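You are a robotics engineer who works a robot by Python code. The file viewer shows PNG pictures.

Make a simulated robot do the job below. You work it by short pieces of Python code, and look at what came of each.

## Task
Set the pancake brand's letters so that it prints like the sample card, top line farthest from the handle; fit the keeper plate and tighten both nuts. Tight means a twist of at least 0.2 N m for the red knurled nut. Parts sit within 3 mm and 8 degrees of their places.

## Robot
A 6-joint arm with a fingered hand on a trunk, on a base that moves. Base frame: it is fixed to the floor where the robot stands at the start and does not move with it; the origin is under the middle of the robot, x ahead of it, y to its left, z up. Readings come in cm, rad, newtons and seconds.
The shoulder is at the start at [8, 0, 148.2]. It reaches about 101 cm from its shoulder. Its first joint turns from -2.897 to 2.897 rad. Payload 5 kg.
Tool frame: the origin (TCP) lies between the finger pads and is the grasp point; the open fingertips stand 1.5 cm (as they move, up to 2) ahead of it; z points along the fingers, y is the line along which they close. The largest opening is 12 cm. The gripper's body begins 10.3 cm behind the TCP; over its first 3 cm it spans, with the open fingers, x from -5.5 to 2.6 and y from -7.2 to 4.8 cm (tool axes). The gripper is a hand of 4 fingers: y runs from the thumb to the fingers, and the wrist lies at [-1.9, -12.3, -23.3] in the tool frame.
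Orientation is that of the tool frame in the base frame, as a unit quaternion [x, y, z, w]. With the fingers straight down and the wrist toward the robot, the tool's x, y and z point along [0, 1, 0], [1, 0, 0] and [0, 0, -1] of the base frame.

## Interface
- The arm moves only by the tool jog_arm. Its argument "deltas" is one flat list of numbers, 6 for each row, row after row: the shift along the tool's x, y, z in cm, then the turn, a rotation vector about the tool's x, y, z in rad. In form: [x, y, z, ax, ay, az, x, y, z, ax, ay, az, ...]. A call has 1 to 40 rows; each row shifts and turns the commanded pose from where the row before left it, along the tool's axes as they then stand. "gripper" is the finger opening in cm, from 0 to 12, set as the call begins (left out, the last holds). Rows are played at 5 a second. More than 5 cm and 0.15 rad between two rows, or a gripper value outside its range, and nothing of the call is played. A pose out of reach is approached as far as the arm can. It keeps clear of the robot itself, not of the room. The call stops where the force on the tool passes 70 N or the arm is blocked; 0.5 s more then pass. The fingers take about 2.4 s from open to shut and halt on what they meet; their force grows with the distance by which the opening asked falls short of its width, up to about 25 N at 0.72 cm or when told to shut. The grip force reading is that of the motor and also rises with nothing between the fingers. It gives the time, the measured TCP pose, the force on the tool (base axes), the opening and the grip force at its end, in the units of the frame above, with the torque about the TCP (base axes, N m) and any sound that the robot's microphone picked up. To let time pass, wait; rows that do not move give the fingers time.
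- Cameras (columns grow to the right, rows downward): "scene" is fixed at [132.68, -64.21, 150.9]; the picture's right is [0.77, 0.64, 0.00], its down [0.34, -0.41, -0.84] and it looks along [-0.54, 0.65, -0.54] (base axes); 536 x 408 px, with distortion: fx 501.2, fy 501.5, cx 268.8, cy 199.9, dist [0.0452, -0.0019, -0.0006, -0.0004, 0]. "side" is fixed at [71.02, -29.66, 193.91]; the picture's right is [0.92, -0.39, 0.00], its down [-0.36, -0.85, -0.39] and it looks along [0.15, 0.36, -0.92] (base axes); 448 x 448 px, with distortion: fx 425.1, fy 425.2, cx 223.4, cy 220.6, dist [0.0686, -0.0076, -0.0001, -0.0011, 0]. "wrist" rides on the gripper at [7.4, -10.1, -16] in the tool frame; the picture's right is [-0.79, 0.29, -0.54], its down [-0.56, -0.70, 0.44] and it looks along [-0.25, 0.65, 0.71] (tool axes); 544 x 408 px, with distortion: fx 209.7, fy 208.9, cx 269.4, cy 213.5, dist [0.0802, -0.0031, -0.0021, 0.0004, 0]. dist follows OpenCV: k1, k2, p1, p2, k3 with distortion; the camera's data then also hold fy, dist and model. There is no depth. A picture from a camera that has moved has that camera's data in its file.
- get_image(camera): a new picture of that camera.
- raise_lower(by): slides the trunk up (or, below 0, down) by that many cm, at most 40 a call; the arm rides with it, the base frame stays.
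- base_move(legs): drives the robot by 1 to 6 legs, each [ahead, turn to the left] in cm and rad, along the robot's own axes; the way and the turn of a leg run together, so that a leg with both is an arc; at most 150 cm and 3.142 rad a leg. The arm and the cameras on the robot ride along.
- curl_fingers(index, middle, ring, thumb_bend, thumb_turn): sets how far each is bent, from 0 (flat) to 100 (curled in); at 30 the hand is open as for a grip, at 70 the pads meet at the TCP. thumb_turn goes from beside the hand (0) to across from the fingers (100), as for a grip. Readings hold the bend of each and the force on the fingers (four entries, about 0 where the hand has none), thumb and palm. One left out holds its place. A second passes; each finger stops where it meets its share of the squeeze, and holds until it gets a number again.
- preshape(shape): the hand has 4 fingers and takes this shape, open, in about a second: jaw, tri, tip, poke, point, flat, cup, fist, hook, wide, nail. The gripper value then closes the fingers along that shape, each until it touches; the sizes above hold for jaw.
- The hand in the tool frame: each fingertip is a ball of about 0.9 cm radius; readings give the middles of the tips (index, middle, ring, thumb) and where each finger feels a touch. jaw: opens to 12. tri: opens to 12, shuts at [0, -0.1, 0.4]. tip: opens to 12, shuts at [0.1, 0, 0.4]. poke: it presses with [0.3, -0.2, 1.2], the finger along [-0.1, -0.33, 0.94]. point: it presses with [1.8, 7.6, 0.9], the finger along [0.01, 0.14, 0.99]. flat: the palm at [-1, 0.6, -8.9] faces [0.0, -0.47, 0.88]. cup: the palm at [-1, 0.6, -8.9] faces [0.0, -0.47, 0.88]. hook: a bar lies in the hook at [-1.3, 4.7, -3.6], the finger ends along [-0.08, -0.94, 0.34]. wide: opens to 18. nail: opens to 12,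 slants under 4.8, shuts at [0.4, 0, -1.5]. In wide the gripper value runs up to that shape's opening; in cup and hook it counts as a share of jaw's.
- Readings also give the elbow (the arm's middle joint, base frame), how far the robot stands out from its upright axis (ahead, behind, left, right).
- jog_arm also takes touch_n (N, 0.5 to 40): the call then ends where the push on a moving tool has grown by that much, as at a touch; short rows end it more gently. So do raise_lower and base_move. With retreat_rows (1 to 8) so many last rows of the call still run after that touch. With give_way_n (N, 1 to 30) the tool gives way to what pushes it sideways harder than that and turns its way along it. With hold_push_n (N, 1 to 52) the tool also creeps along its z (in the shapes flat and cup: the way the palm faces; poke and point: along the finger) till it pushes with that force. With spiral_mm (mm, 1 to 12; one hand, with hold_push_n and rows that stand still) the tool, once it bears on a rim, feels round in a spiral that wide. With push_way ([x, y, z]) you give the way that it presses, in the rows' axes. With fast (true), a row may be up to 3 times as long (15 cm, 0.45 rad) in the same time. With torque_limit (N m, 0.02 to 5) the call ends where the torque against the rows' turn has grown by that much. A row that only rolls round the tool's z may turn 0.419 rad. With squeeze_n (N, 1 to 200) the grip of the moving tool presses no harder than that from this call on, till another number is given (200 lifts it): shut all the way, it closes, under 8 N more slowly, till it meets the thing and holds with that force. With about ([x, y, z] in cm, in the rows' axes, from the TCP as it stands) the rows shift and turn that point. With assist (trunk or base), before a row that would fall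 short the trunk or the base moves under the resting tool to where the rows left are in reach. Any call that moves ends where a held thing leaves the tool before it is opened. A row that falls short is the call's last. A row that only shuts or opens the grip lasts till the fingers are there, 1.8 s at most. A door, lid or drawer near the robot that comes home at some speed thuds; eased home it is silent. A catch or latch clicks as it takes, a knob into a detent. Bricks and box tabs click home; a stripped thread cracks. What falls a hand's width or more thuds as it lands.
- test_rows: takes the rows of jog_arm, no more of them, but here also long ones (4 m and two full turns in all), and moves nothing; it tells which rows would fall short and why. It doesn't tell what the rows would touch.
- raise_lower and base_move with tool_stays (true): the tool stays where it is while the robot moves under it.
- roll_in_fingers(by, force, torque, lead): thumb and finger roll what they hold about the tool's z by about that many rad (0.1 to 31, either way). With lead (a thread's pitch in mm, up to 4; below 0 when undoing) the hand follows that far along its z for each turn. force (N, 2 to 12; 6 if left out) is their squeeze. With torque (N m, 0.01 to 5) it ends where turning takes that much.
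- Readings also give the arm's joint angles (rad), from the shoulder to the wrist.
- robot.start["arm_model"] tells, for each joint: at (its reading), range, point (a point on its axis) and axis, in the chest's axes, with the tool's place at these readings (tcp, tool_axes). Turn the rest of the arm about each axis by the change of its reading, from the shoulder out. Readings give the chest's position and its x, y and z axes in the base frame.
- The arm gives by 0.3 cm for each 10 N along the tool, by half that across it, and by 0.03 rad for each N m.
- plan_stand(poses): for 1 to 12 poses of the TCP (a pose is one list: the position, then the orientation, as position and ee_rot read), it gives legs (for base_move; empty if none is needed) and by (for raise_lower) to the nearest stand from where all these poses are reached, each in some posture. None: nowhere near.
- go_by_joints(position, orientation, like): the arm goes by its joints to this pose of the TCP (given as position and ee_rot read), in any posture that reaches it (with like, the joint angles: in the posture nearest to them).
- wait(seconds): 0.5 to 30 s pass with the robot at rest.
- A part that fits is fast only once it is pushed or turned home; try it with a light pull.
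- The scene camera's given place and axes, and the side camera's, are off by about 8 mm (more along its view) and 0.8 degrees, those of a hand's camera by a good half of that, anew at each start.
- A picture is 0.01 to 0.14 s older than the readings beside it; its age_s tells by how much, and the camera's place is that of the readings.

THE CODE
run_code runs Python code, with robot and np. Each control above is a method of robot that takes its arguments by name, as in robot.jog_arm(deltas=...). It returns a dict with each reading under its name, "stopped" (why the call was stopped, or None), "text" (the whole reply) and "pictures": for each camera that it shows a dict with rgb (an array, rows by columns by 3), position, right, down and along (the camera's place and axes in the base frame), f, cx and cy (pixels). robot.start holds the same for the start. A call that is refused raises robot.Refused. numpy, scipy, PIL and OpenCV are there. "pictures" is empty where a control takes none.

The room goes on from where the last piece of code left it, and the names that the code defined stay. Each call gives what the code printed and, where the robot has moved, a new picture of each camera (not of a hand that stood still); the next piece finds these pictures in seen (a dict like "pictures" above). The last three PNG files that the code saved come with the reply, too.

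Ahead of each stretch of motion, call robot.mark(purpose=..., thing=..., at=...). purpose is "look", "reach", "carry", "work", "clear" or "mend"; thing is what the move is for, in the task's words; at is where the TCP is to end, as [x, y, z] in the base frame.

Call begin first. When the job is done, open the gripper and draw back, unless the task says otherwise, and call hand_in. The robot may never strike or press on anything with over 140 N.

Request:
begin()

```text
The code runs in /workdir/runs/start0.
time_s: 0.0
position: [55.61, -32.29, 114.14]
ee_rot: [0.707, 0.707, 0.0, 0.0]
ft_force: [-0.7, 0.4, -0.8]
moment: [0.0, 0.0, -0.02]
opening: 11.96
grasp_force: 0.1
shape: jaw
bend: [30.0, 30.0, 30.0, 30.0, 97.0]
finger forces: [0.1, 0.0, 0.0, 0.0, 0.0, 0.1]
fingertips: [[0.77, 6.81, 0.34], [-1.42, 6.9, 0.44], [-3.6, 6.91, 0.1], [0.05, -6.87, 0.26]]
joint angles: [0.77, 0.52, 0.0, 1.887, 0.454, -1.878, -0.511]
elbow: [24.61, -16.5, 115.06]
trunk travel left (down, up): [-76.1, 7.9]
robot x, y, heading: [0.09, 0.32, 0.002]
stands out: [64.9, 29.6, 33.8, 39.6]
chest position: [-0.02, 0.02, 148.15]
chest axes: [[1.0, 0.0, -0.0001], [0.0, 1.0, 0.0001], [0.0001, -0.0001, 1.0]]
at 0 s; pictures: scene, wrist, side
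```

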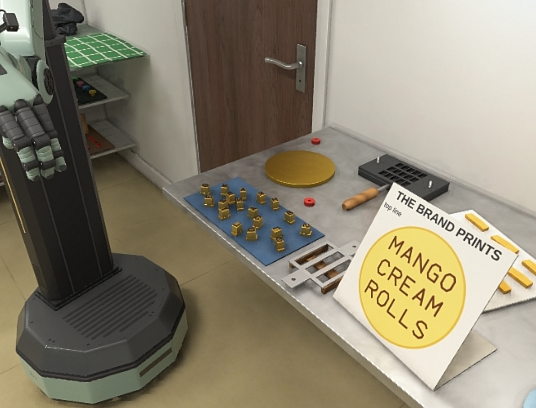

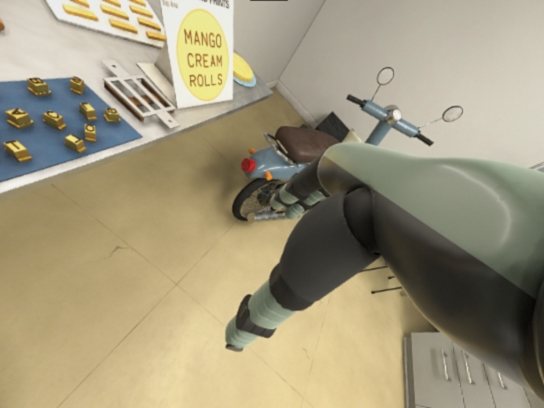

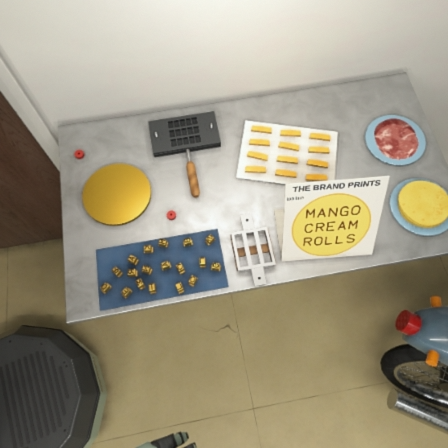

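```python
import cv2, json
from PIL import Image
print(robot.start.keys())
for k,v in robot.start.items():
    if k not in('pictures','text'): print(k,v)
for k,p in robot.start['pictures'].items():
    print(k,{a:b for a,b in p.items() if a!='rgb'})
def up(img,box,s,name):
    x0,y0,x1,y1=box
    c=cv2.resize(img[y0:y1,x0:x1],None,fx=s,fy=s,interpolation=cv2.INTER_CUBIC)
    Image.fromarray(c).save(name)
P=robot.start['pictures']
up(P['side']['rgb'],(60,100,300,320),5,'a.png')
up(P['scene']['rgb'],(160,120,470,310),4,'b.png')
up(P['wrist']['rgb'],(0,0,272,204),4,'c.png')
```

```text
dict_keys(['stopped', 'text', 'time_s', 'position', 'ee_rot', 'ft_force', 'moment', 'opening', 'grasp_force', 'shape', 'bend', 'finger forces', 'fingertips', 'joint angles', 'elbow', 'trunk travel left (down, up)', 'robot x, y, heading', 'stands out', 'chest position', 'chest axes', 'pictures', 'arm_model'])
stopped None
time_s 0.0
position [55.61, -32.29, 114.14]
ee_rot [0.707, 0.707, 0.0, 0.0]
ft_force [-0.7, 0.4, -0.8]
moment [0.0, 0.0, -0.02]
opening 11.96
grasp_force 0.1
shape jaw
bend [30.0, 30.0, 30.0, 30.0, 97.0]
finger forces [0.1, 0.0, 0.0, 0.0, 0.0, 0.1]
fingertips [[0.77, 6.81, 0.34], [-1.42, 6.9, 0.44], [-3.6, 6.91, 0.1], [0.05, -6.87, 0.26]]
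joint angles [0.77, 0.52, 0.0, 1.887, 0.454, -1.878, -0.511]
elbow [24.61, -16.5, 115.06]
trunk travel left (down, up) [-76.1, 7.9]
robot x, y, heading [0.09, 0.32, 0.002]
stands out [64.9, 29.6, 33.8, 39.6]
chest position [-0.02, 0.02, 148.15]
chest axes [[1.0, 0.0, -0.0001], [0.0, 1.0, 0.0001], [0.0001, -0.0001, 1.0]]
arm_model {'at': [0.76899, 0.51958, 0.0, 1.8867, 0.45466, -1.8778, -0.51156], 'range': [[-2.86234, 2.86234], [-1.15192, 2.16421], [0.0, 0.0], [0.03491, 2.56563], [-2.86234, 2.86234], [-2.00713, 2.00713], [-3.00197, 3.00197]], 'point': [[7.99, 0.02, 10.51], [7.99, 0.02, 0.01], [12.35, -4.2, -10.59], [24.93, -16.38, -33.41], [32.24, -23.45, -27.93], [43.38, -34.23, -10.79], [47.59, -34.23, -16.38]], 'axis': [[0.0001, -0.0001, -1.0], [-0.6954, -0.7186, 0.0], [0.0, 0.0, 0.0], [-0.6954, -0.7186, 0.0], [0.482, -0.4664, 0.7417], [-0.3908, -0.8721, -0.2945], [0.6019, 0.0, -0.7986]], 'slides': [False, False, False, False, False, False, False], 'tcp': [55.67, -32.29, -34.09], 'tool_axes': [[-0.0001, 1.0, -0.0001], [1.0, 0.0001, 0.0001], [0.0001, -0.0001, -1.0]]}
scene {'position': array([132.68, -64.21, 150.9 ]), 'right': array([0.7676, 0.641 , 0.    ]), 'down': array([ 0.3443, -0.4123, -0.8435]), 'along': array([-0.5406,  0.6474, -0.5372]), 'f': 501.2, 'cx': 268.8, 'cy': 199.9, 'fy': 501.5, 'dist': array([ 0.0452, -0.0019, -0.0006, -0.0004,  0.    ]), 'model': 'radial', 'age_s': 0.033}
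wrist {'position': array([ 45.36, -24.91, 130.19]), 'right': array([ 0.2876, -0.7899,  0.5416]), 'down': array([-0.7017, -0.5586, -0.4421]), 'along': array([ 0.6518, -0.2529, -0.7149]), 'f': 209.7, 'cx': 269.4, 'cy': 213.5, 'fy': 208.9, 'dist': array([ 0.0802, -0.0031, -0.0021,  0.0004,  0.    ]), 'model': 'radial', 'age_s': 0.049}
side {'position': array([ 71.02, -29.66, 193.91]), 'right': array([ 0.9223, -0.3866,  0.    ]), 'down': array([-0.3561, -0.8497, -0.3889]), 'along': array([ 0.1503,  0.3587, -0.9213]), 'f': 425.1, 'cx': 223.4, 'cy': 220.6, 'fy': 425.2, 'dist': array([ 0.0686, -0.0076, -0.0001, -0.0011,  0.    ]), 'model': 'radial', 'age_s': 0.044}
at 0 s; pictures: a.png, b.png, c.png
```

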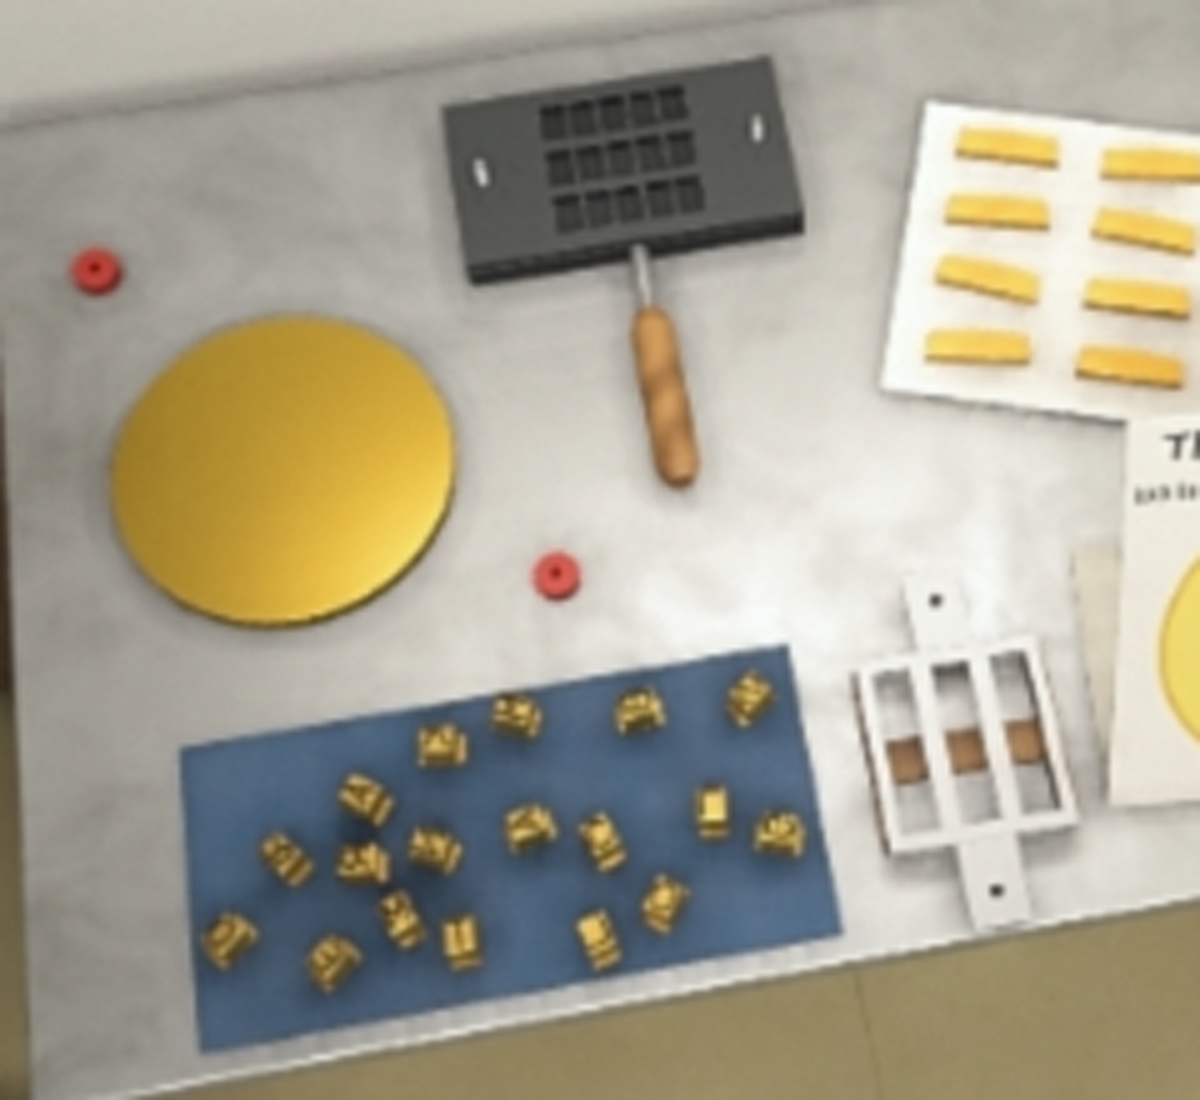

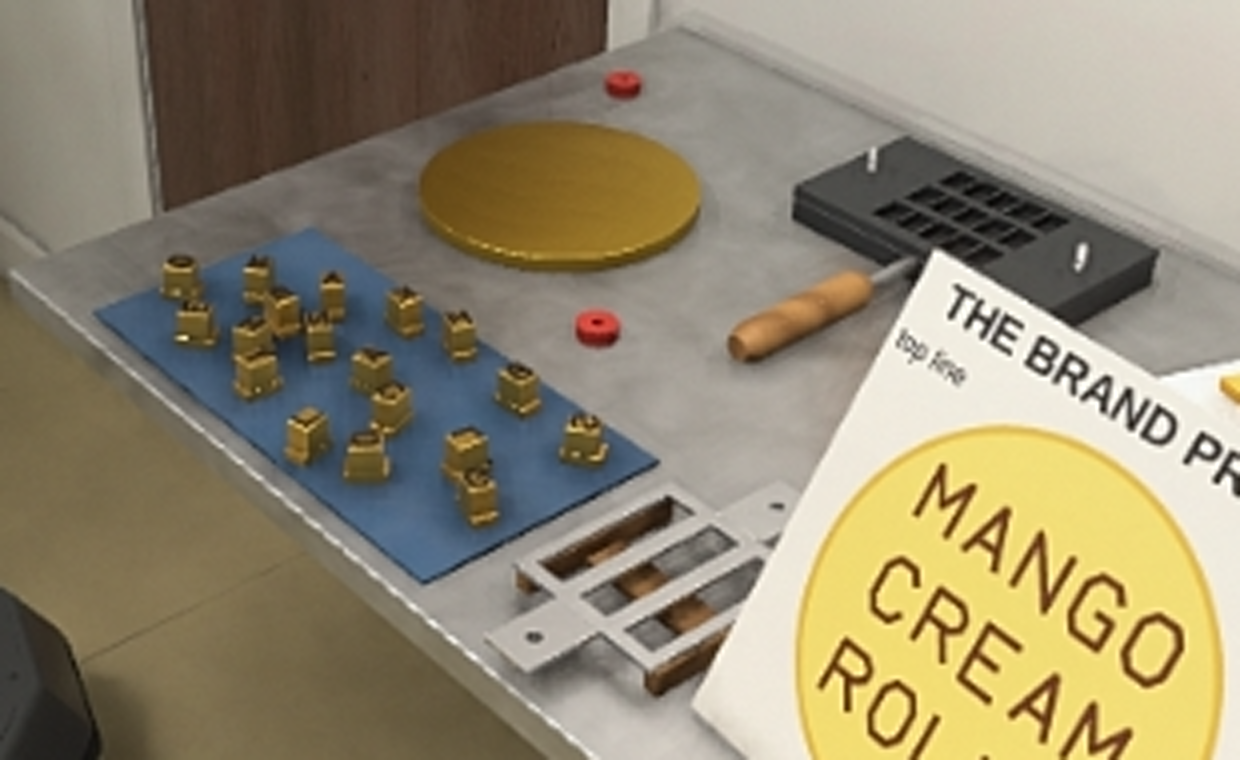

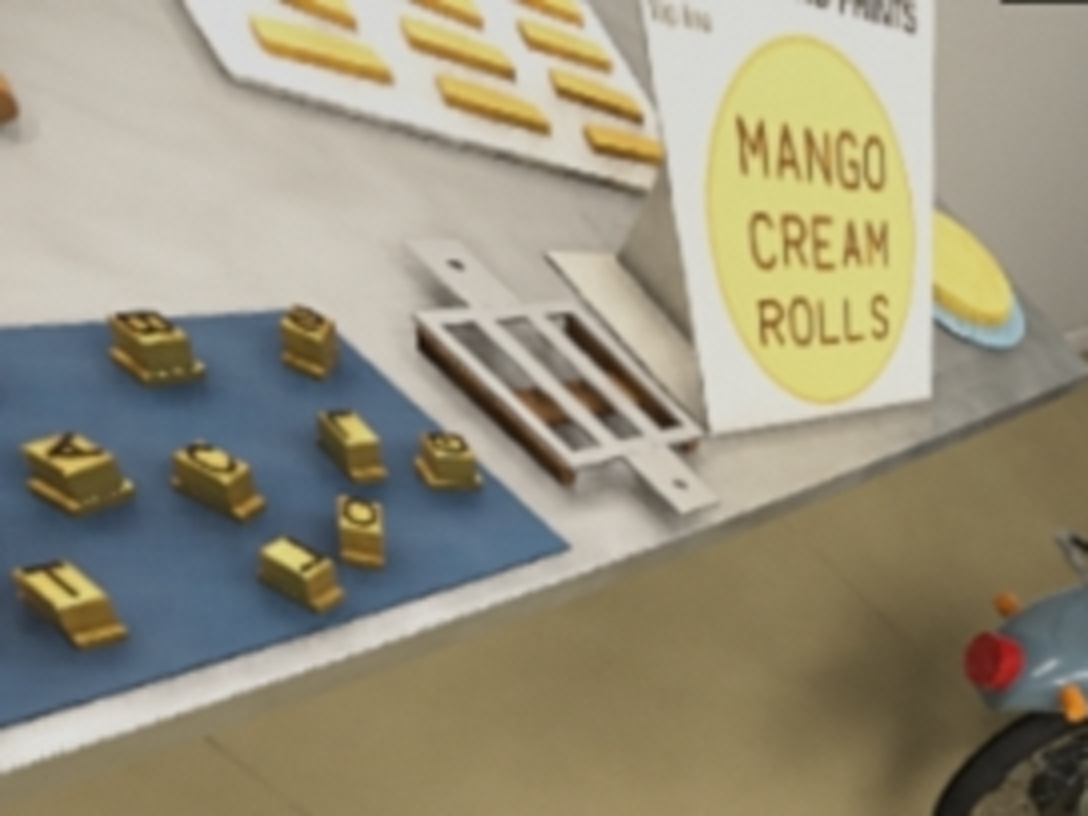

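```python
from scipy.spatial.transform import Rotation as Rot
from scipy.optimize import least_squares
np.set_printoptions(precision=3,suppress=True,linewidth=160)
def grab(cam,n=8):
    ims=[];p=None
    for i in range(n):
        r=robot.get_image(camera=cam); p=dict(r['pictures'][cam]); ims.append(p['rgb'].astype(np.float32))
    p['avg']=np.mean(ims,0); p['rgb']=np.clip(p['avg']+.5,0,255).astype(np.uint8); p['r']={k:v for k,v in r.items() if k!='pictures'}
    return p
def K(c): return np.array([[c['f'],0,c['cx']],[0,c['fy'],c['cy']],[0,0,1.]])
def Rc(c):
    M=np.array([c['right'],c['down'],c['along']],float); u,s,vt=np.linalg.svd(M); return u@vt
def proj(c,X):
    X=np.atleast_2d(np.array(X,float)); Y=(X-c['position'])@Rc(c).T
    x=Y[:,0]/Y[:,2]; y=Y[:,1]/Y[:,2]; k1,k2,p1,p2,k3=c['dist']; r2=x*x+y*y
    d=1+k1*r2+k2*r2*r2+k3*r2**3
    return np.stack([c['f']*(x*d+2*p1*x*y+p2*(r2+2*x*x))+c['cx'],c['fy']*(y*d+p1*(r2+2*y*y)+2*p2*x*y)+c['cy']],1)
def ray(c,uv):
    uv=np.atleast_2d(np.array(uv,float))
    n=cv2.undistortPointsIter(uv.reshape(-1,1,2),K(c),np.array(c['dist'],float),None,None,(cv2.TERM_CRITERIA_COUNT|cv2.TERM_CRITERIA_EPS,50,1e-9)).reshape(-1,2)
    d=np.c_[n,np.ones(len(n))]@Rc(c); return d/np.linalg.norm(d,axis=1,keepdims=True)
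def onz(c,uv,z):
    d=ray(c,uv); t=(z-c['position'][2])/d[:,2]; return c['position']+d*t[:,None]
def tri(obs):
    A=np.zeros((3,3));b=np.zeros(3)
    for c,uv in obs:
        d=ray(c,uv)[0]; M=np.eye(3)-np.outer(d,d); A+=M; b+=M@c['position']
    X=np.linalg.solve(A,b); return X,[np.round(proj(c,X)[0]-uv,1) for c,uv in obs]
def unz(p,box,s): return ((p[0]+.5)/s-.5+box[0],(p[1]+.5)/s-.5+box[1])
S0=grab('side',16);C0=grab('scene',16);W0=grab('wrist',16)
a=lambda p:unz(p,(60,100),5); b=lambda p:unz(p,(160,120),4); c=lambda p:unz(p,(0,0),4)
pts={'nut1':((556,572),(598,321),None),'nut2':((95,267),(623,79),None),
'matA':((181,748),(311,228),None),'matB':((790,645),(660,463),(308,309)),'matC':((843,934),(424,581),(570,546)),'matD':((200,1052),(94,313),None),
'k1':((936,600),(777,506),(457,264)),'k2':((996,890),(535,637),(681,484)),
'b1':((444,106),(907,137),None),'b2':((770,57),(1158,251),None),'b4':((470,268),(794,190),None),
's1':((479,161),(873,148),None),'s2':((757,118),(1083,245),None)}
for k,(pa,pb,pc) in pts.items():
    o=[(S0,a(pa)),(C0,b(pb))]
    print(k,*tri(o))
    if pc: print('   w',*tri(o+[(W0,c(pc))]))
up(S0['rgb'],(90,225,235,315),9,'a.png')
up(C0['rgb'],(180,170,330,270),9,'b.png')
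up(S0['rgb'],(140,100,290,300),6,'c.png')
```

```text
nut1 [75.78  19.173 87.007] [array([-0.2,  0.7]), array([ 0.8, -0.3])]
nut2 [57.792 47.353 87.003] [array([-0.4,  1.3]), array([ 1.3, -0.6])]
matA [53.998 17.627 86.037] [array([-0.3,  0.9]), array([ 0.9, -0.3])]
matB [86.114 10.547 86.327] [array([-0.1,  0.5]), array([ 0.6, -0.2])]
   w [85.865 11.116 85.959] [array([-1.8, -0.5]), array([ 1. , -0.5]), array([3.7, 2.2])]
matC [82.606 -5.21  86.273] [array([-0. ,  0.1]), array([ 0.1, -0. ])]
   w [82.441 -4.807 86.017] [array([-1.2, -0.9]), array([ 0.7, -0.4]), array([2.3, 1.4])]
matD [50.438  1.898 85.634] [array([-0.1,  0.5]), array([ 0.5, -0.1])]
k1 [94.104  9.202 88.192] [array([-0.2,  0.5]), array([ 0.7, -0.3])]
   w [93.939  9.678 87.855] [array([-1.5, -0.3]), array([ 1.1, -0.4]), array([2.4, 1.5])]
k2 [90.527 -6.518 87.975] [array([-0. ,  0.1]), array([ 0.1, -0. ])]
   w [90.408 -6.15  87.737] [array([-1.1, -0.8]), array([ 0.8, -0.4]), array([1.7, 1.3])]
b1 [79.83  48.977 88.861] [array([-0.5,  1.2]), array([ 1.3, -0.6])]
b2 [98.934 44.82  89.015] [array([-0.4,  1. ]), array([ 1.2, -0.6])]
b4 [77.627 38.159 88.566] [array([-0.4,  1.1]), array([ 1.2, -0.5])]
s1 [80.267 43.388 90.448] [array([-0.5,  1.4]), array([ 1.6, -0.8])]
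s2 [96.147 39.969 90.604] [array([-0.5,  1.2]), array([ 1.5, -0.7])]
at 0 s; pictures: a.png, b.png, c.png
```

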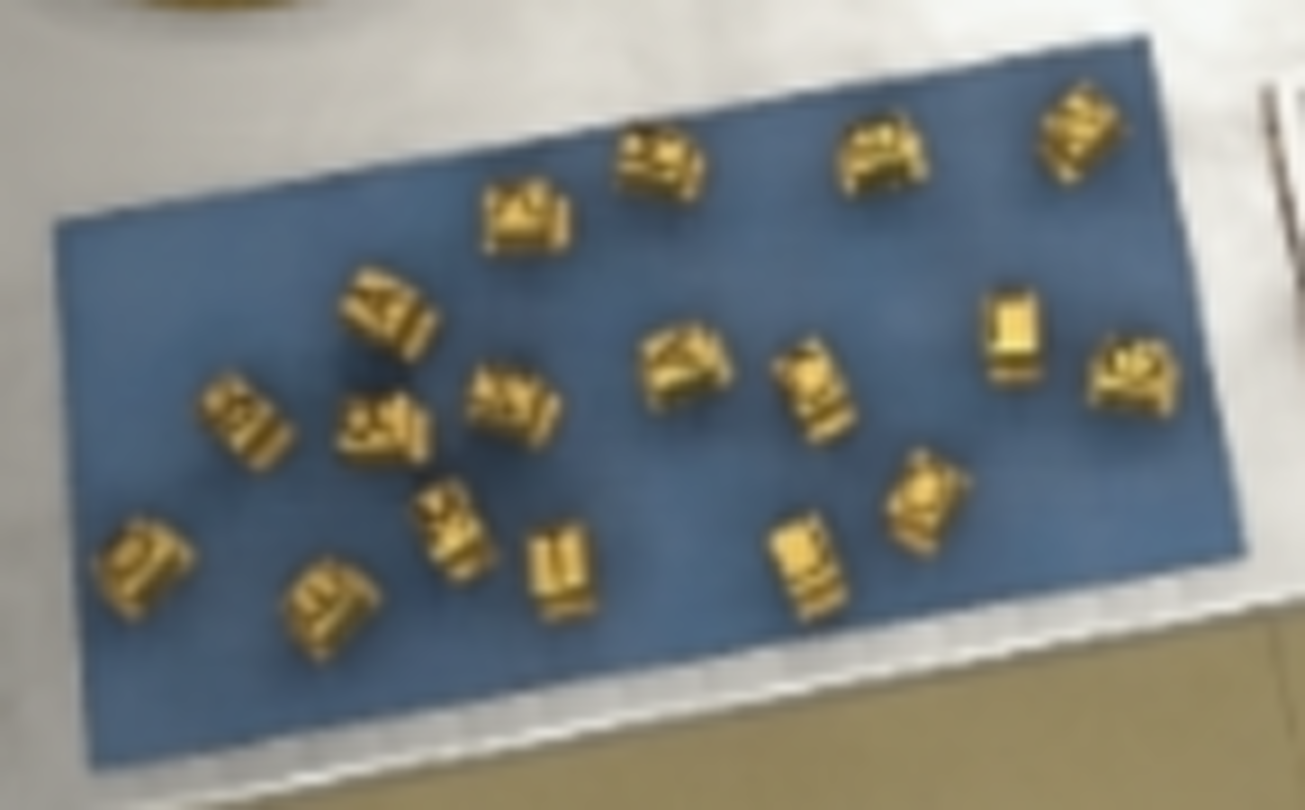

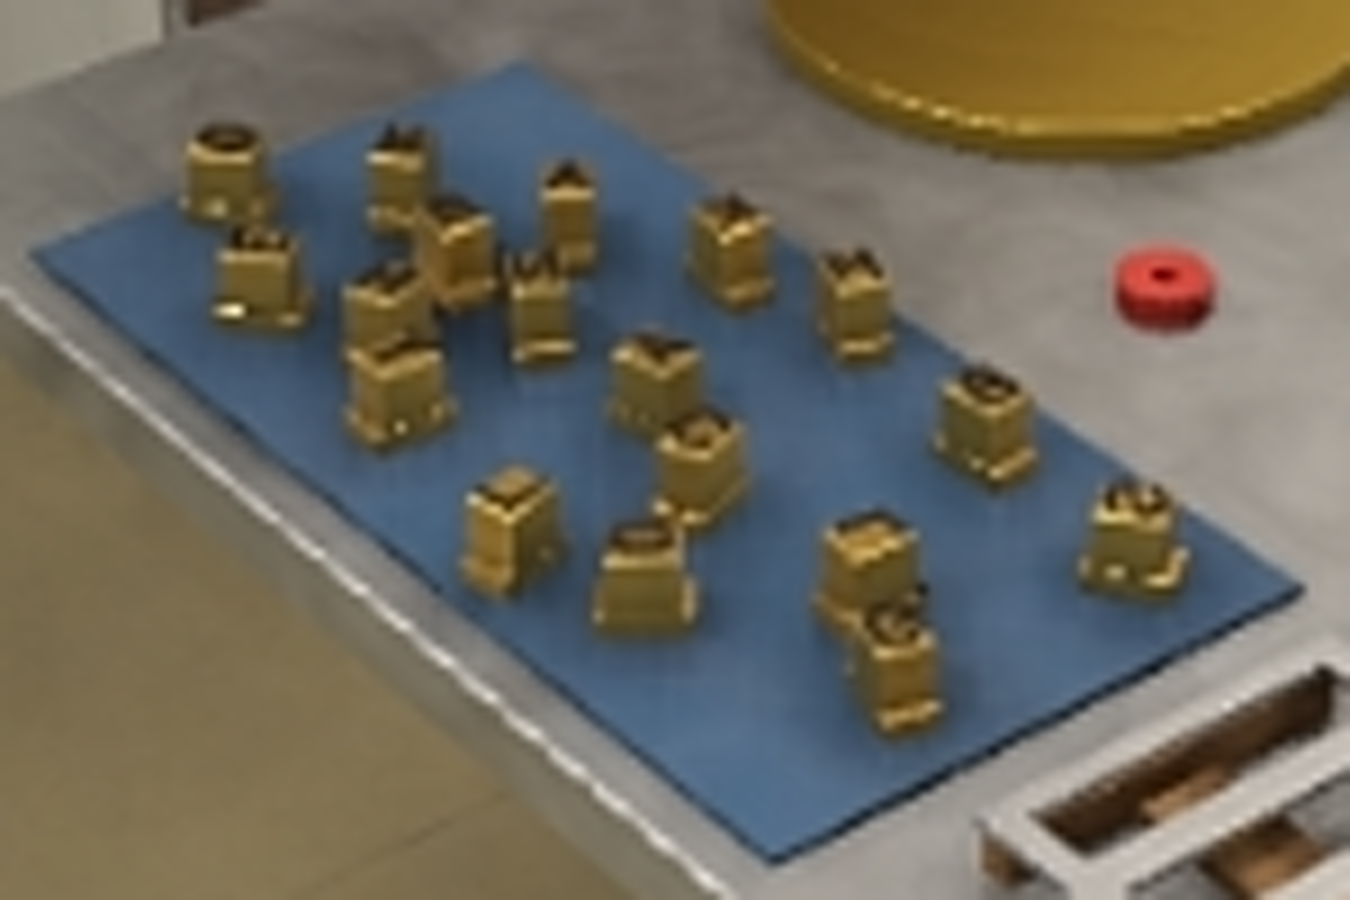

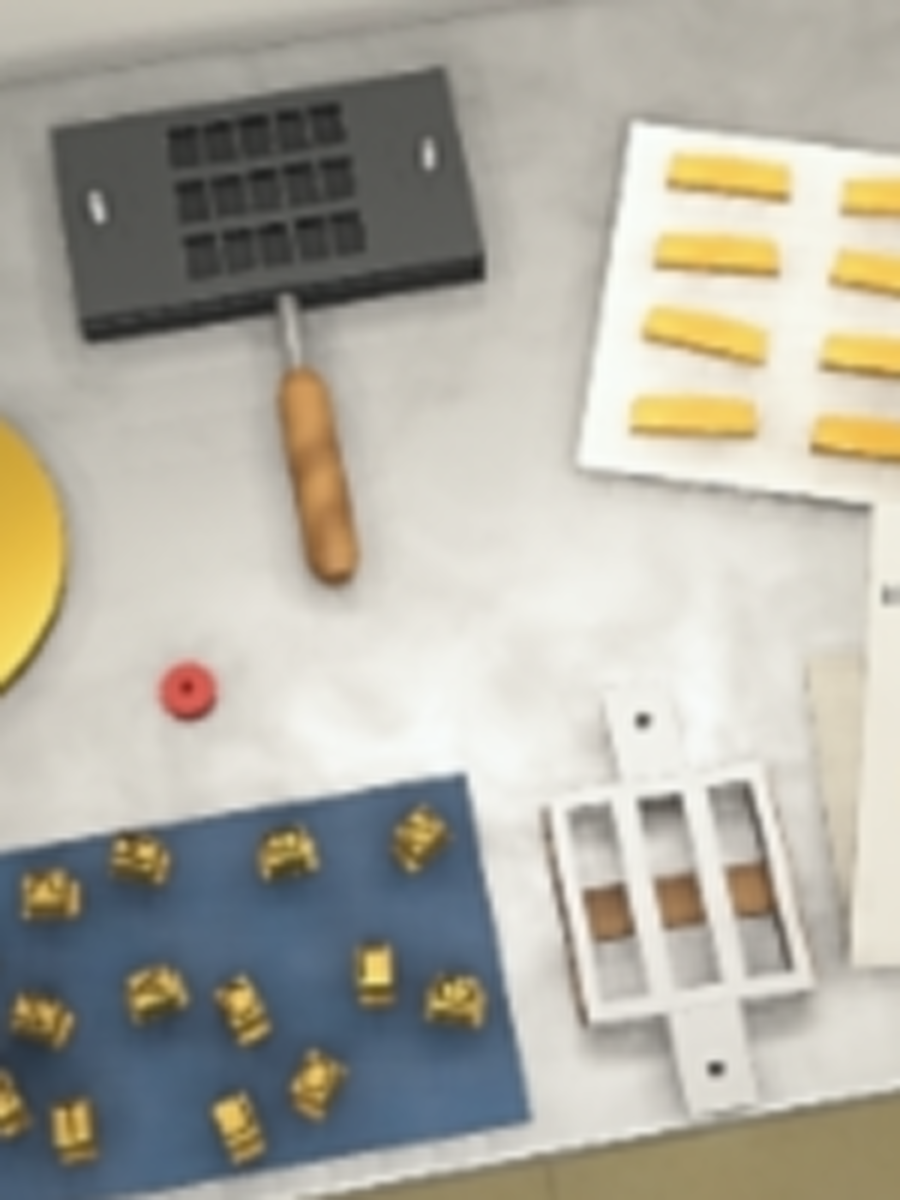

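```python
def ortho(c,ctr,size,z,ppc,ang=0.,key='avg'):
    w,h=int(size[0]*ppc),int(size[1]*ppc)
    u=(np.arange(w)-(w-1)/2)/ppc; v=-(np.arange(h)-(h-1)/2)/ppc
    U,V=np.meshgrid(u,v); ca,sa=np.cos(ang),np.sin(ang)
    X=np.stack([ctr[0]+U*ca-V*sa,ctr[1]+U*sa+V*ca,np.full_like(U,z)],-1).reshape(-1,3)
    uv=proj(c,X).reshape(h,w,2).astype(np.float32)
    src=c[key] if key in c else c['rgb']
    return np.clip(cv2.remap(src.astype(np.float32),uv[...,0],uv[...,1],cv2.INTER_LANCZOS4),0,255).astype(np.uint8)
TA=np.radians(-12.5)
def sharp(im,s,k):
    f=im.astype(np.float32); return np.clip(f+k*(f-cv2.GaussianBlur(f,(0,0),s)),0,255).astype(np.uint8)
Image.fromarray(sharp(ortho(W0,(70,6),(36,19),88.0,40,TA),6,1.0)).save('a.png')
Image.fromarray(sharp(ortho(S0,(68,6),(36,19),88.2,40,TA),8,1.5)).save('b.png')
Image.fromarray(sharp(ortho(C0,(68,6),(36,19),88.2,40,TA),8,1.5)).save('c.png')
print(onz(S0,[(66,322),(58,123),(406,71),(448,257)],85.9))
print('card',tri([(S0,(286,183)),(C0,(393,183))]),tri([(S0,(388,177)),(C0,(519,254))]),tri([(S0,(282,261)),(C0,(333,297))]),tri([(S0,(372,255)),(C0,(434,389))]))
```

```text
[[ 42.198   2.319  85.9  ]
 [ 55.114  60.969  85.9  ]
 [161.93   37.447  85.9  ]
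 [138.906 -19.893  85.9  ]]
card (array([101.679,   6.829, 107.183]), [array([-0.8,  1.8]), array([ 2.5, -1.1])]) (array([124.024,  -0.553, 107.46 ]), [array([ 0.1, -0.1]), array([-0.3,  0.1])]) (array([98.224, -4.547, 86.674]), [array([-0.1,  0.2]), array([ 0.3, -0.1])]) (array([120.545, -12.06 ,  87.446]), [array([ 0.3, -0.6]), array([-1.2,  0.4])])
at 0 s; pictures: a.png, b.png, c.png
```

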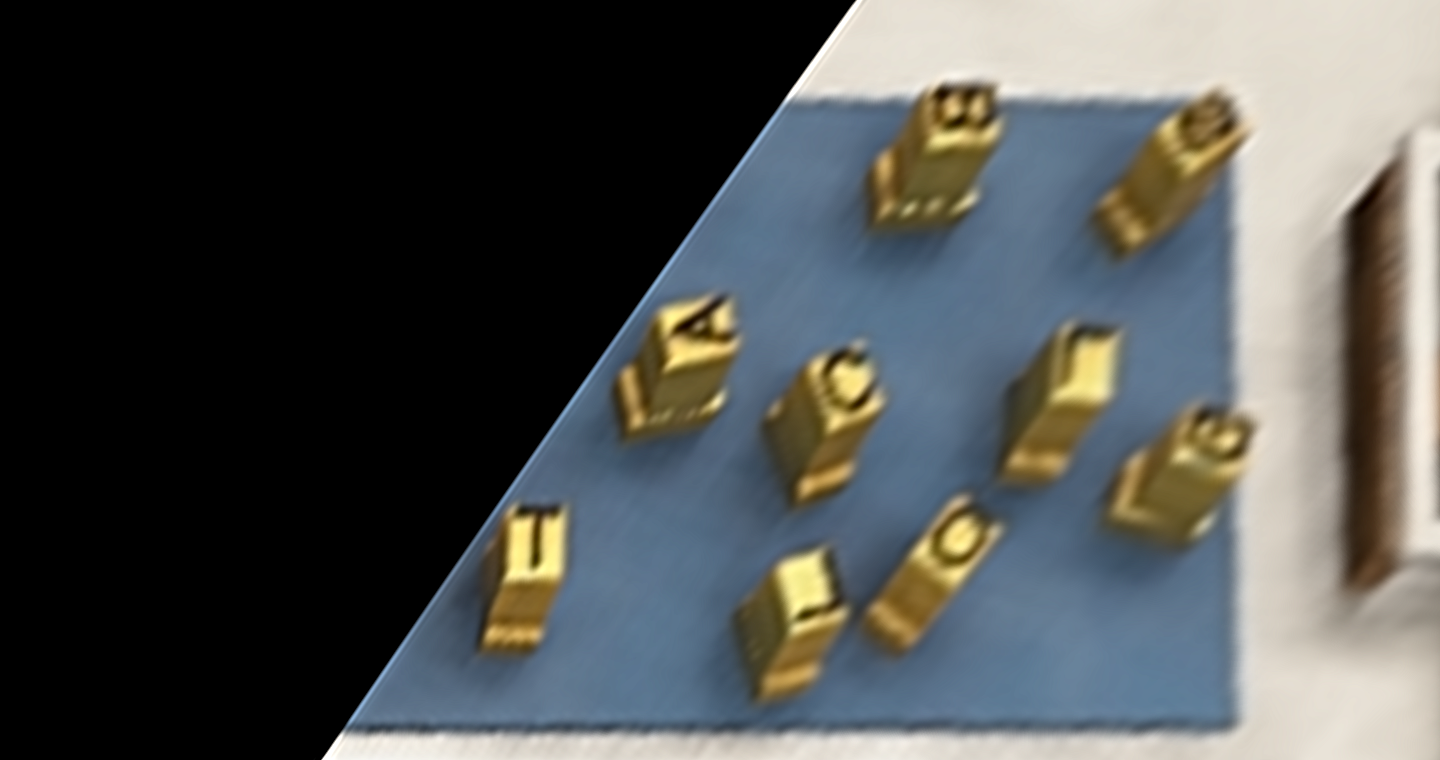

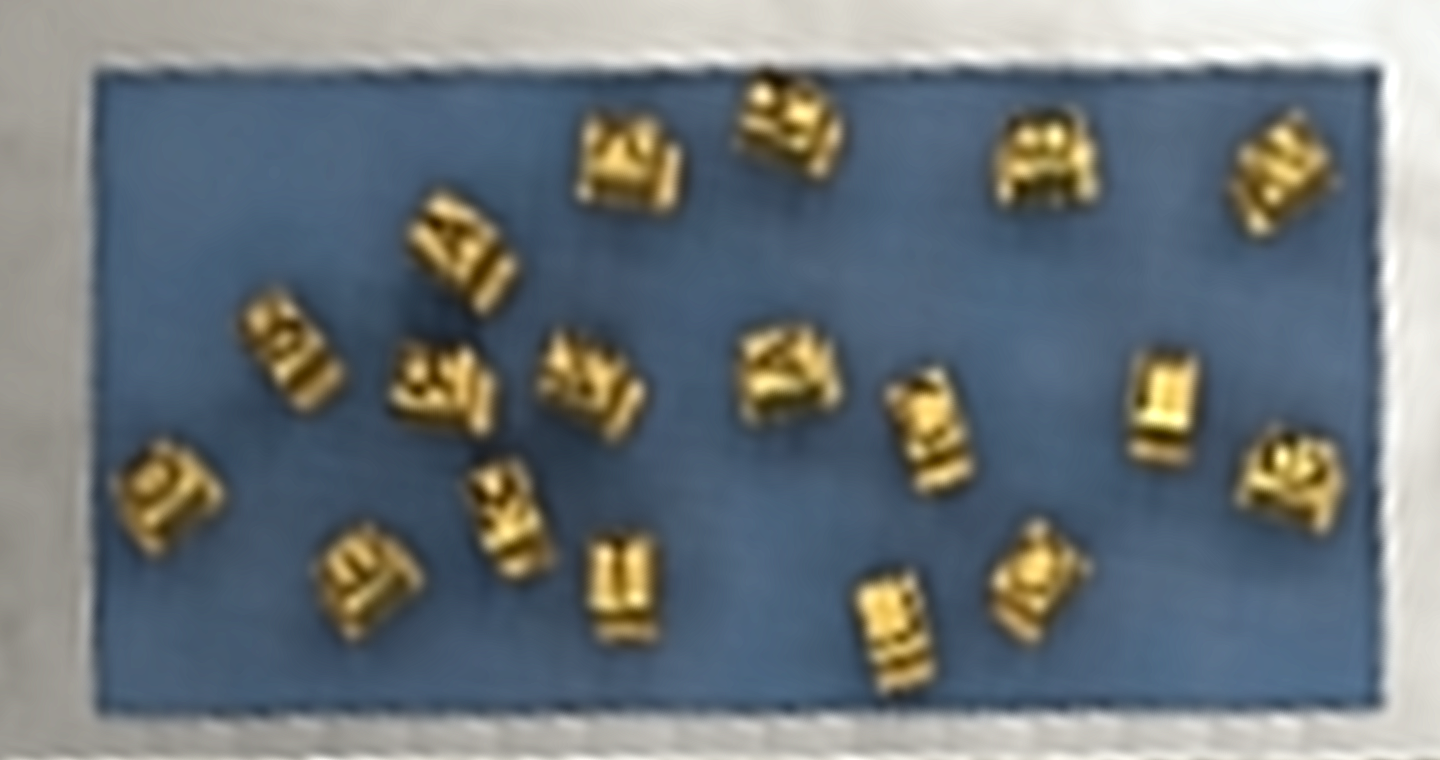

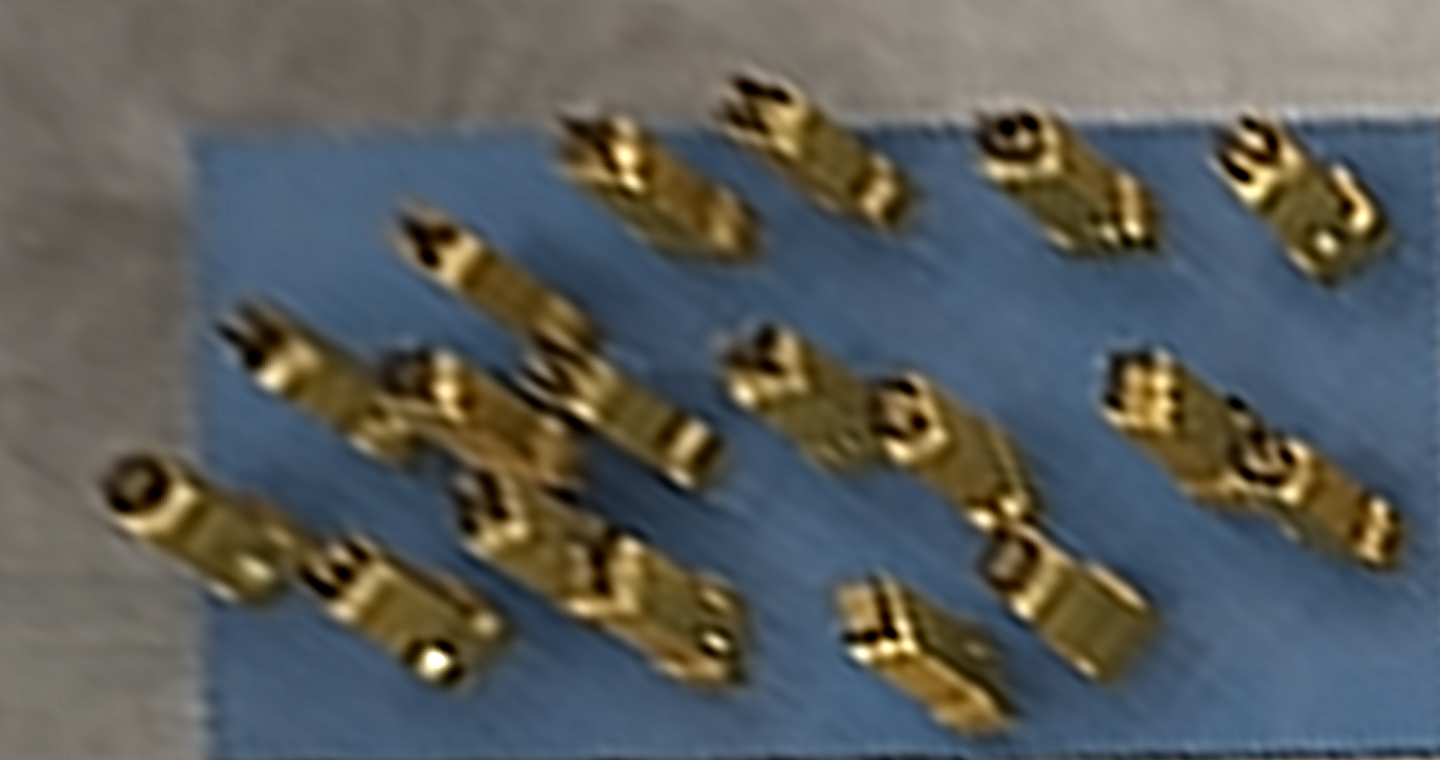

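```python
AM=robot.start['arm_model']; JI=[0,1,3,4,5,6]
q0=np.array(AM['at']); AX=np.array(AM['axis'],float); PT=np.array(AM['point'],float); RG=np.array(AM['range'])
for i in JI: AX[i]/=np.linalg.norm(AX[i])
T0=np.eye(4); T0[:3,:3]=np.array(AM['tool_axes']).T; T0[:3,3]=AM['tcp']
def fk(q,full=False):
    T=np.eye(4); ax=[];pt=[]
    for i in JI:
        ax.append(T[:3,:3]@AX[i]); pt.append(T[:3,:3]@PT[i]+T[:3,3])
        R=Rot.from_rotvec(AX[i]*(q[i]-q0[i])).as_matrix(); M=np.eye(4); M[:3,:3]=R; M[:3,3]=PT[i]-R@PT[i]; T=T@M
    T=T@T0
    return (T,np.array(ax),np.array(pt)) if full else T
def ik(p,R,q,it=40):
    q=np.array(q,float).copy()
    for k in range(it):
        T,ax,pt=fk(q,True); e=np.r_[p-T[:3,3],30*Rot.from_matrix(R@T[:3,:3].T).as_rotvec()]
        if np.linalg.norm(e)<1e-3: break
        J=np.r_[np.cross(ax,T[:3,3]-pt).T,30*ax.T]
        dq=J.T@np.linalg.solve(J@J.T+0.05*np.eye(6),e); dq*=min(1,.4/np.abs(dq).max()); q[JI]+=dq
    return q,np.linalg.norm(e)
def Ryaw(psi):
    c,s=np.cos(psi),np.sin(psi); return np.array([[-s,c,0],[c,s,0],[0,0,-1.]]).T
def margin(q): return min(min(q[i]-RG[i,0],RG[i,1]-q[i]) for i in JI)
for H in (140,148,156):
  for d in (30,40,50,60,70,75):
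    p=np.array([8+d,0,88.-H]); q,e=ik(p,Ryaw(0),[0,.5,0,1.5,0,-1.2,0],200); out=[]
    for sg in(1,-1):
        qq=q.copy(); last=None
        for a_ in range(0,230,5):
            qq,e=ik(p,Ryaw(sg*np.radians(a_)),qq)
            if e>.05 or margin(qq)<0.02: break
            last=a_
        out.append((last,np.round(qq[JI],1).tolist()))
    print(H,d,np.round(q[JI],2),out)
```

```text
140 30 [ 0.11 -0.47  2.43  0.07 -1.32 -0.11] [(70, [0.4, -0.1, 2.2, 0.7, -2.0, -1.4]), (70, [-0.4, -0.2, 2.2, -0.7, -2.0, 1.4])]
140 40 [ 0.07 -0.2   2.24  0.04 -1.4  -0.06] [(75, [0.3, 0.1, 1.9, 0.7, -2.0, -1.4]), (75, [-0.3, 0.0, 2.0, -0.7, -2.0, 1.4])]
140 50 [ 0.05  0.04  1.99  0.03 -1.39 -0.05] [(90, [0.2, 0.4, 1.4, 0.7, -2.0, -1.6]), (85, [-0.3, 0.3, 1.6, -0.7, -2.0, 1.5])]
140 60 [ 0.04  0.28  1.69  0.03 -1.32 -0.04] [(125, [0.1, 1.0, 0.3, 0.4, -1.8, -2.4]), (110, [-0.2, 0.7, 0.9, -0.6, -2.0, 2.0])]
140 70 [ 0.03  0.53  1.29  0.02 -1.17 -0.04] [(70, [0.2, 1.1, 0.1, 0.7, -1.3, -1.7]), (90, [-0.2, 1.1, 0.3, -0.6, -1.5, 1.9])]
140 75 [ 0.03  0.68  1.02  0.02 -1.06 -0.04] [(50, [0.2, 1.3, -0.2, 0.7, -0.9, -1.5]), (65, [-0.2, 1.1, 0.1, -0.7, -1.2, 1.6])]
148 30 [ 0.11 -0.51  2.21  0.08 -1.06 -0.12] [(90, [0.4, -0.1, 1.9, 0.7, -2.0, -1.8]), (85, [-0.4, -0.2, 2.0, -0.7, -2.0, 1.8])]
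148 40 [ 0.07 -0.25  2.04  0.05 -1.15 -0.08] [(100, [0.2, 0.2, 1.5, 0.6, -2.0, -1.9]), (95, [-0.3, 0.1, 1.7, -0.6, -2.0, 1.8])]
148 50 [ 0.05 -0.    1.8   0.03 -1.16 -0.06] [(125, [0.1, 0.6, 0.9, 0.5, -2.0, -2.3]), (110, [-0.2, 0.4, 1.2, -0.6, -2.0, 2.1])]
148 60 [ 0.04  0.24  1.49  0.03 -1.09 -0.05] [(100, [0.2, 1.0, 0.0, 0.6, -1.4, -2.2]), (120, [-0.2, 0.9, 0.3, -0.4, -1.7, 2.4])]
148 70 [ 0.03  0.52  1.06  0.03 -0.94 -0.04] [(55, [0.2, 1.0, 0.3, 0.7, -1.1, -1.5]), (70, [-0.2, 1.0, 0.1, -0.7, -1.1, 1.8])]
148 75 [ 0.03  0.71  0.72  0.03 -0.79 -0.04] [(25, [0.1, 1.0, 0.1, 0.6, -0.7, -1.0]), (45, [-0.1, 1.1, -0.1, -0.8, -0.8, 1.5])]
156 30 [ 0.11 -0.49  1.97  0.09 -0.84 -0.15] [(115, [0.3, 0.0, 1.5, 0.5, -2.0, -2.2]), (110, [-0.3, -0.1, 1.6, -0.5, -2.0, 2.2])]
156 40 [ 0.07 -0.25  1.8   0.05 -0.91 -0.09] [(135, [0.1, 0.4, 1.1, 0.4, -2.0, -2.5]), (125, [-0.2, 0.3, 1.2, -0.4, -2.0, 2.4])]
156 50 [ 0.05 -0.    1.57  0.04 -0.92 -0.06] [(130, [0.1, 0.9, 0.1, 0.4, -1.5, -2.6]), (150, [-0.1, 0.8, 0.4, -0.2, -1.8, 2.8])]
156 60 [ 0.04  0.26  1.24  0.03 -0.85 -0.05] [(75, [0.2, 0.7, 0.5, 0.7, -1.3, -1.8]), (90, [-0.2, 0.8, 0.3, -0.6, -1.3, 2.1])]
156 70 [ 0.03  0.6   0.68  0.03 -0.64 -0.05] [(25, [0.1, 1.0, -0.0, 0.8, -0.5, -1.3]), (45, [-0.1, 0.9, 0.1, -0.8, -0.8, 1.5])]
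156 75 [ 0.03  1.   -0.1   0.05 -0.25 -0.07] [(None, [0.0, 1.0, -0.1, 0.0, -0.3, -0.1]), (None, [0.0, 1.0, -0.1, 0.0, -0.3, -0.1])]
at 0 s; pictures: none, as the robot has not moved
```

```python
def gam(im,g=0.6): return (255*(im/255.)**g).astype(np.uint8)
Image.fromarray(gam(sharp(ortho(S0,(88,41),(24,16),88.8,55,TA),10,1.0))).save('a.png')
Image.fromarray(gam(sharp(cv2.resize(C0['rgb'][145:215,345:460],None,fx=11,fy=11,interpolation=cv2.INTER_LANCZOS4),9,1.0))).save('b.png')
Image.fromarray(sharp(cv2.resize(W0['rgb'][200:380,190:370],None,fx=6,fy=6,interpolation=cv2.INTER_LANCZOS4),5,.7)).save('c.png')
for t in robot.start['fingertips']:
    R=Rot.from_quat(robot.start['ee_rot']).as_matrix(); print(proj(W0,robot.start['position']+R@t))
```

```text
[[280.105 204.696]]
[[294.001 214.924]]
[[309.486 223.61 ]]
[[241.114 334.996]]
at 0 s; pictures: a.png, b.png, c.png
```

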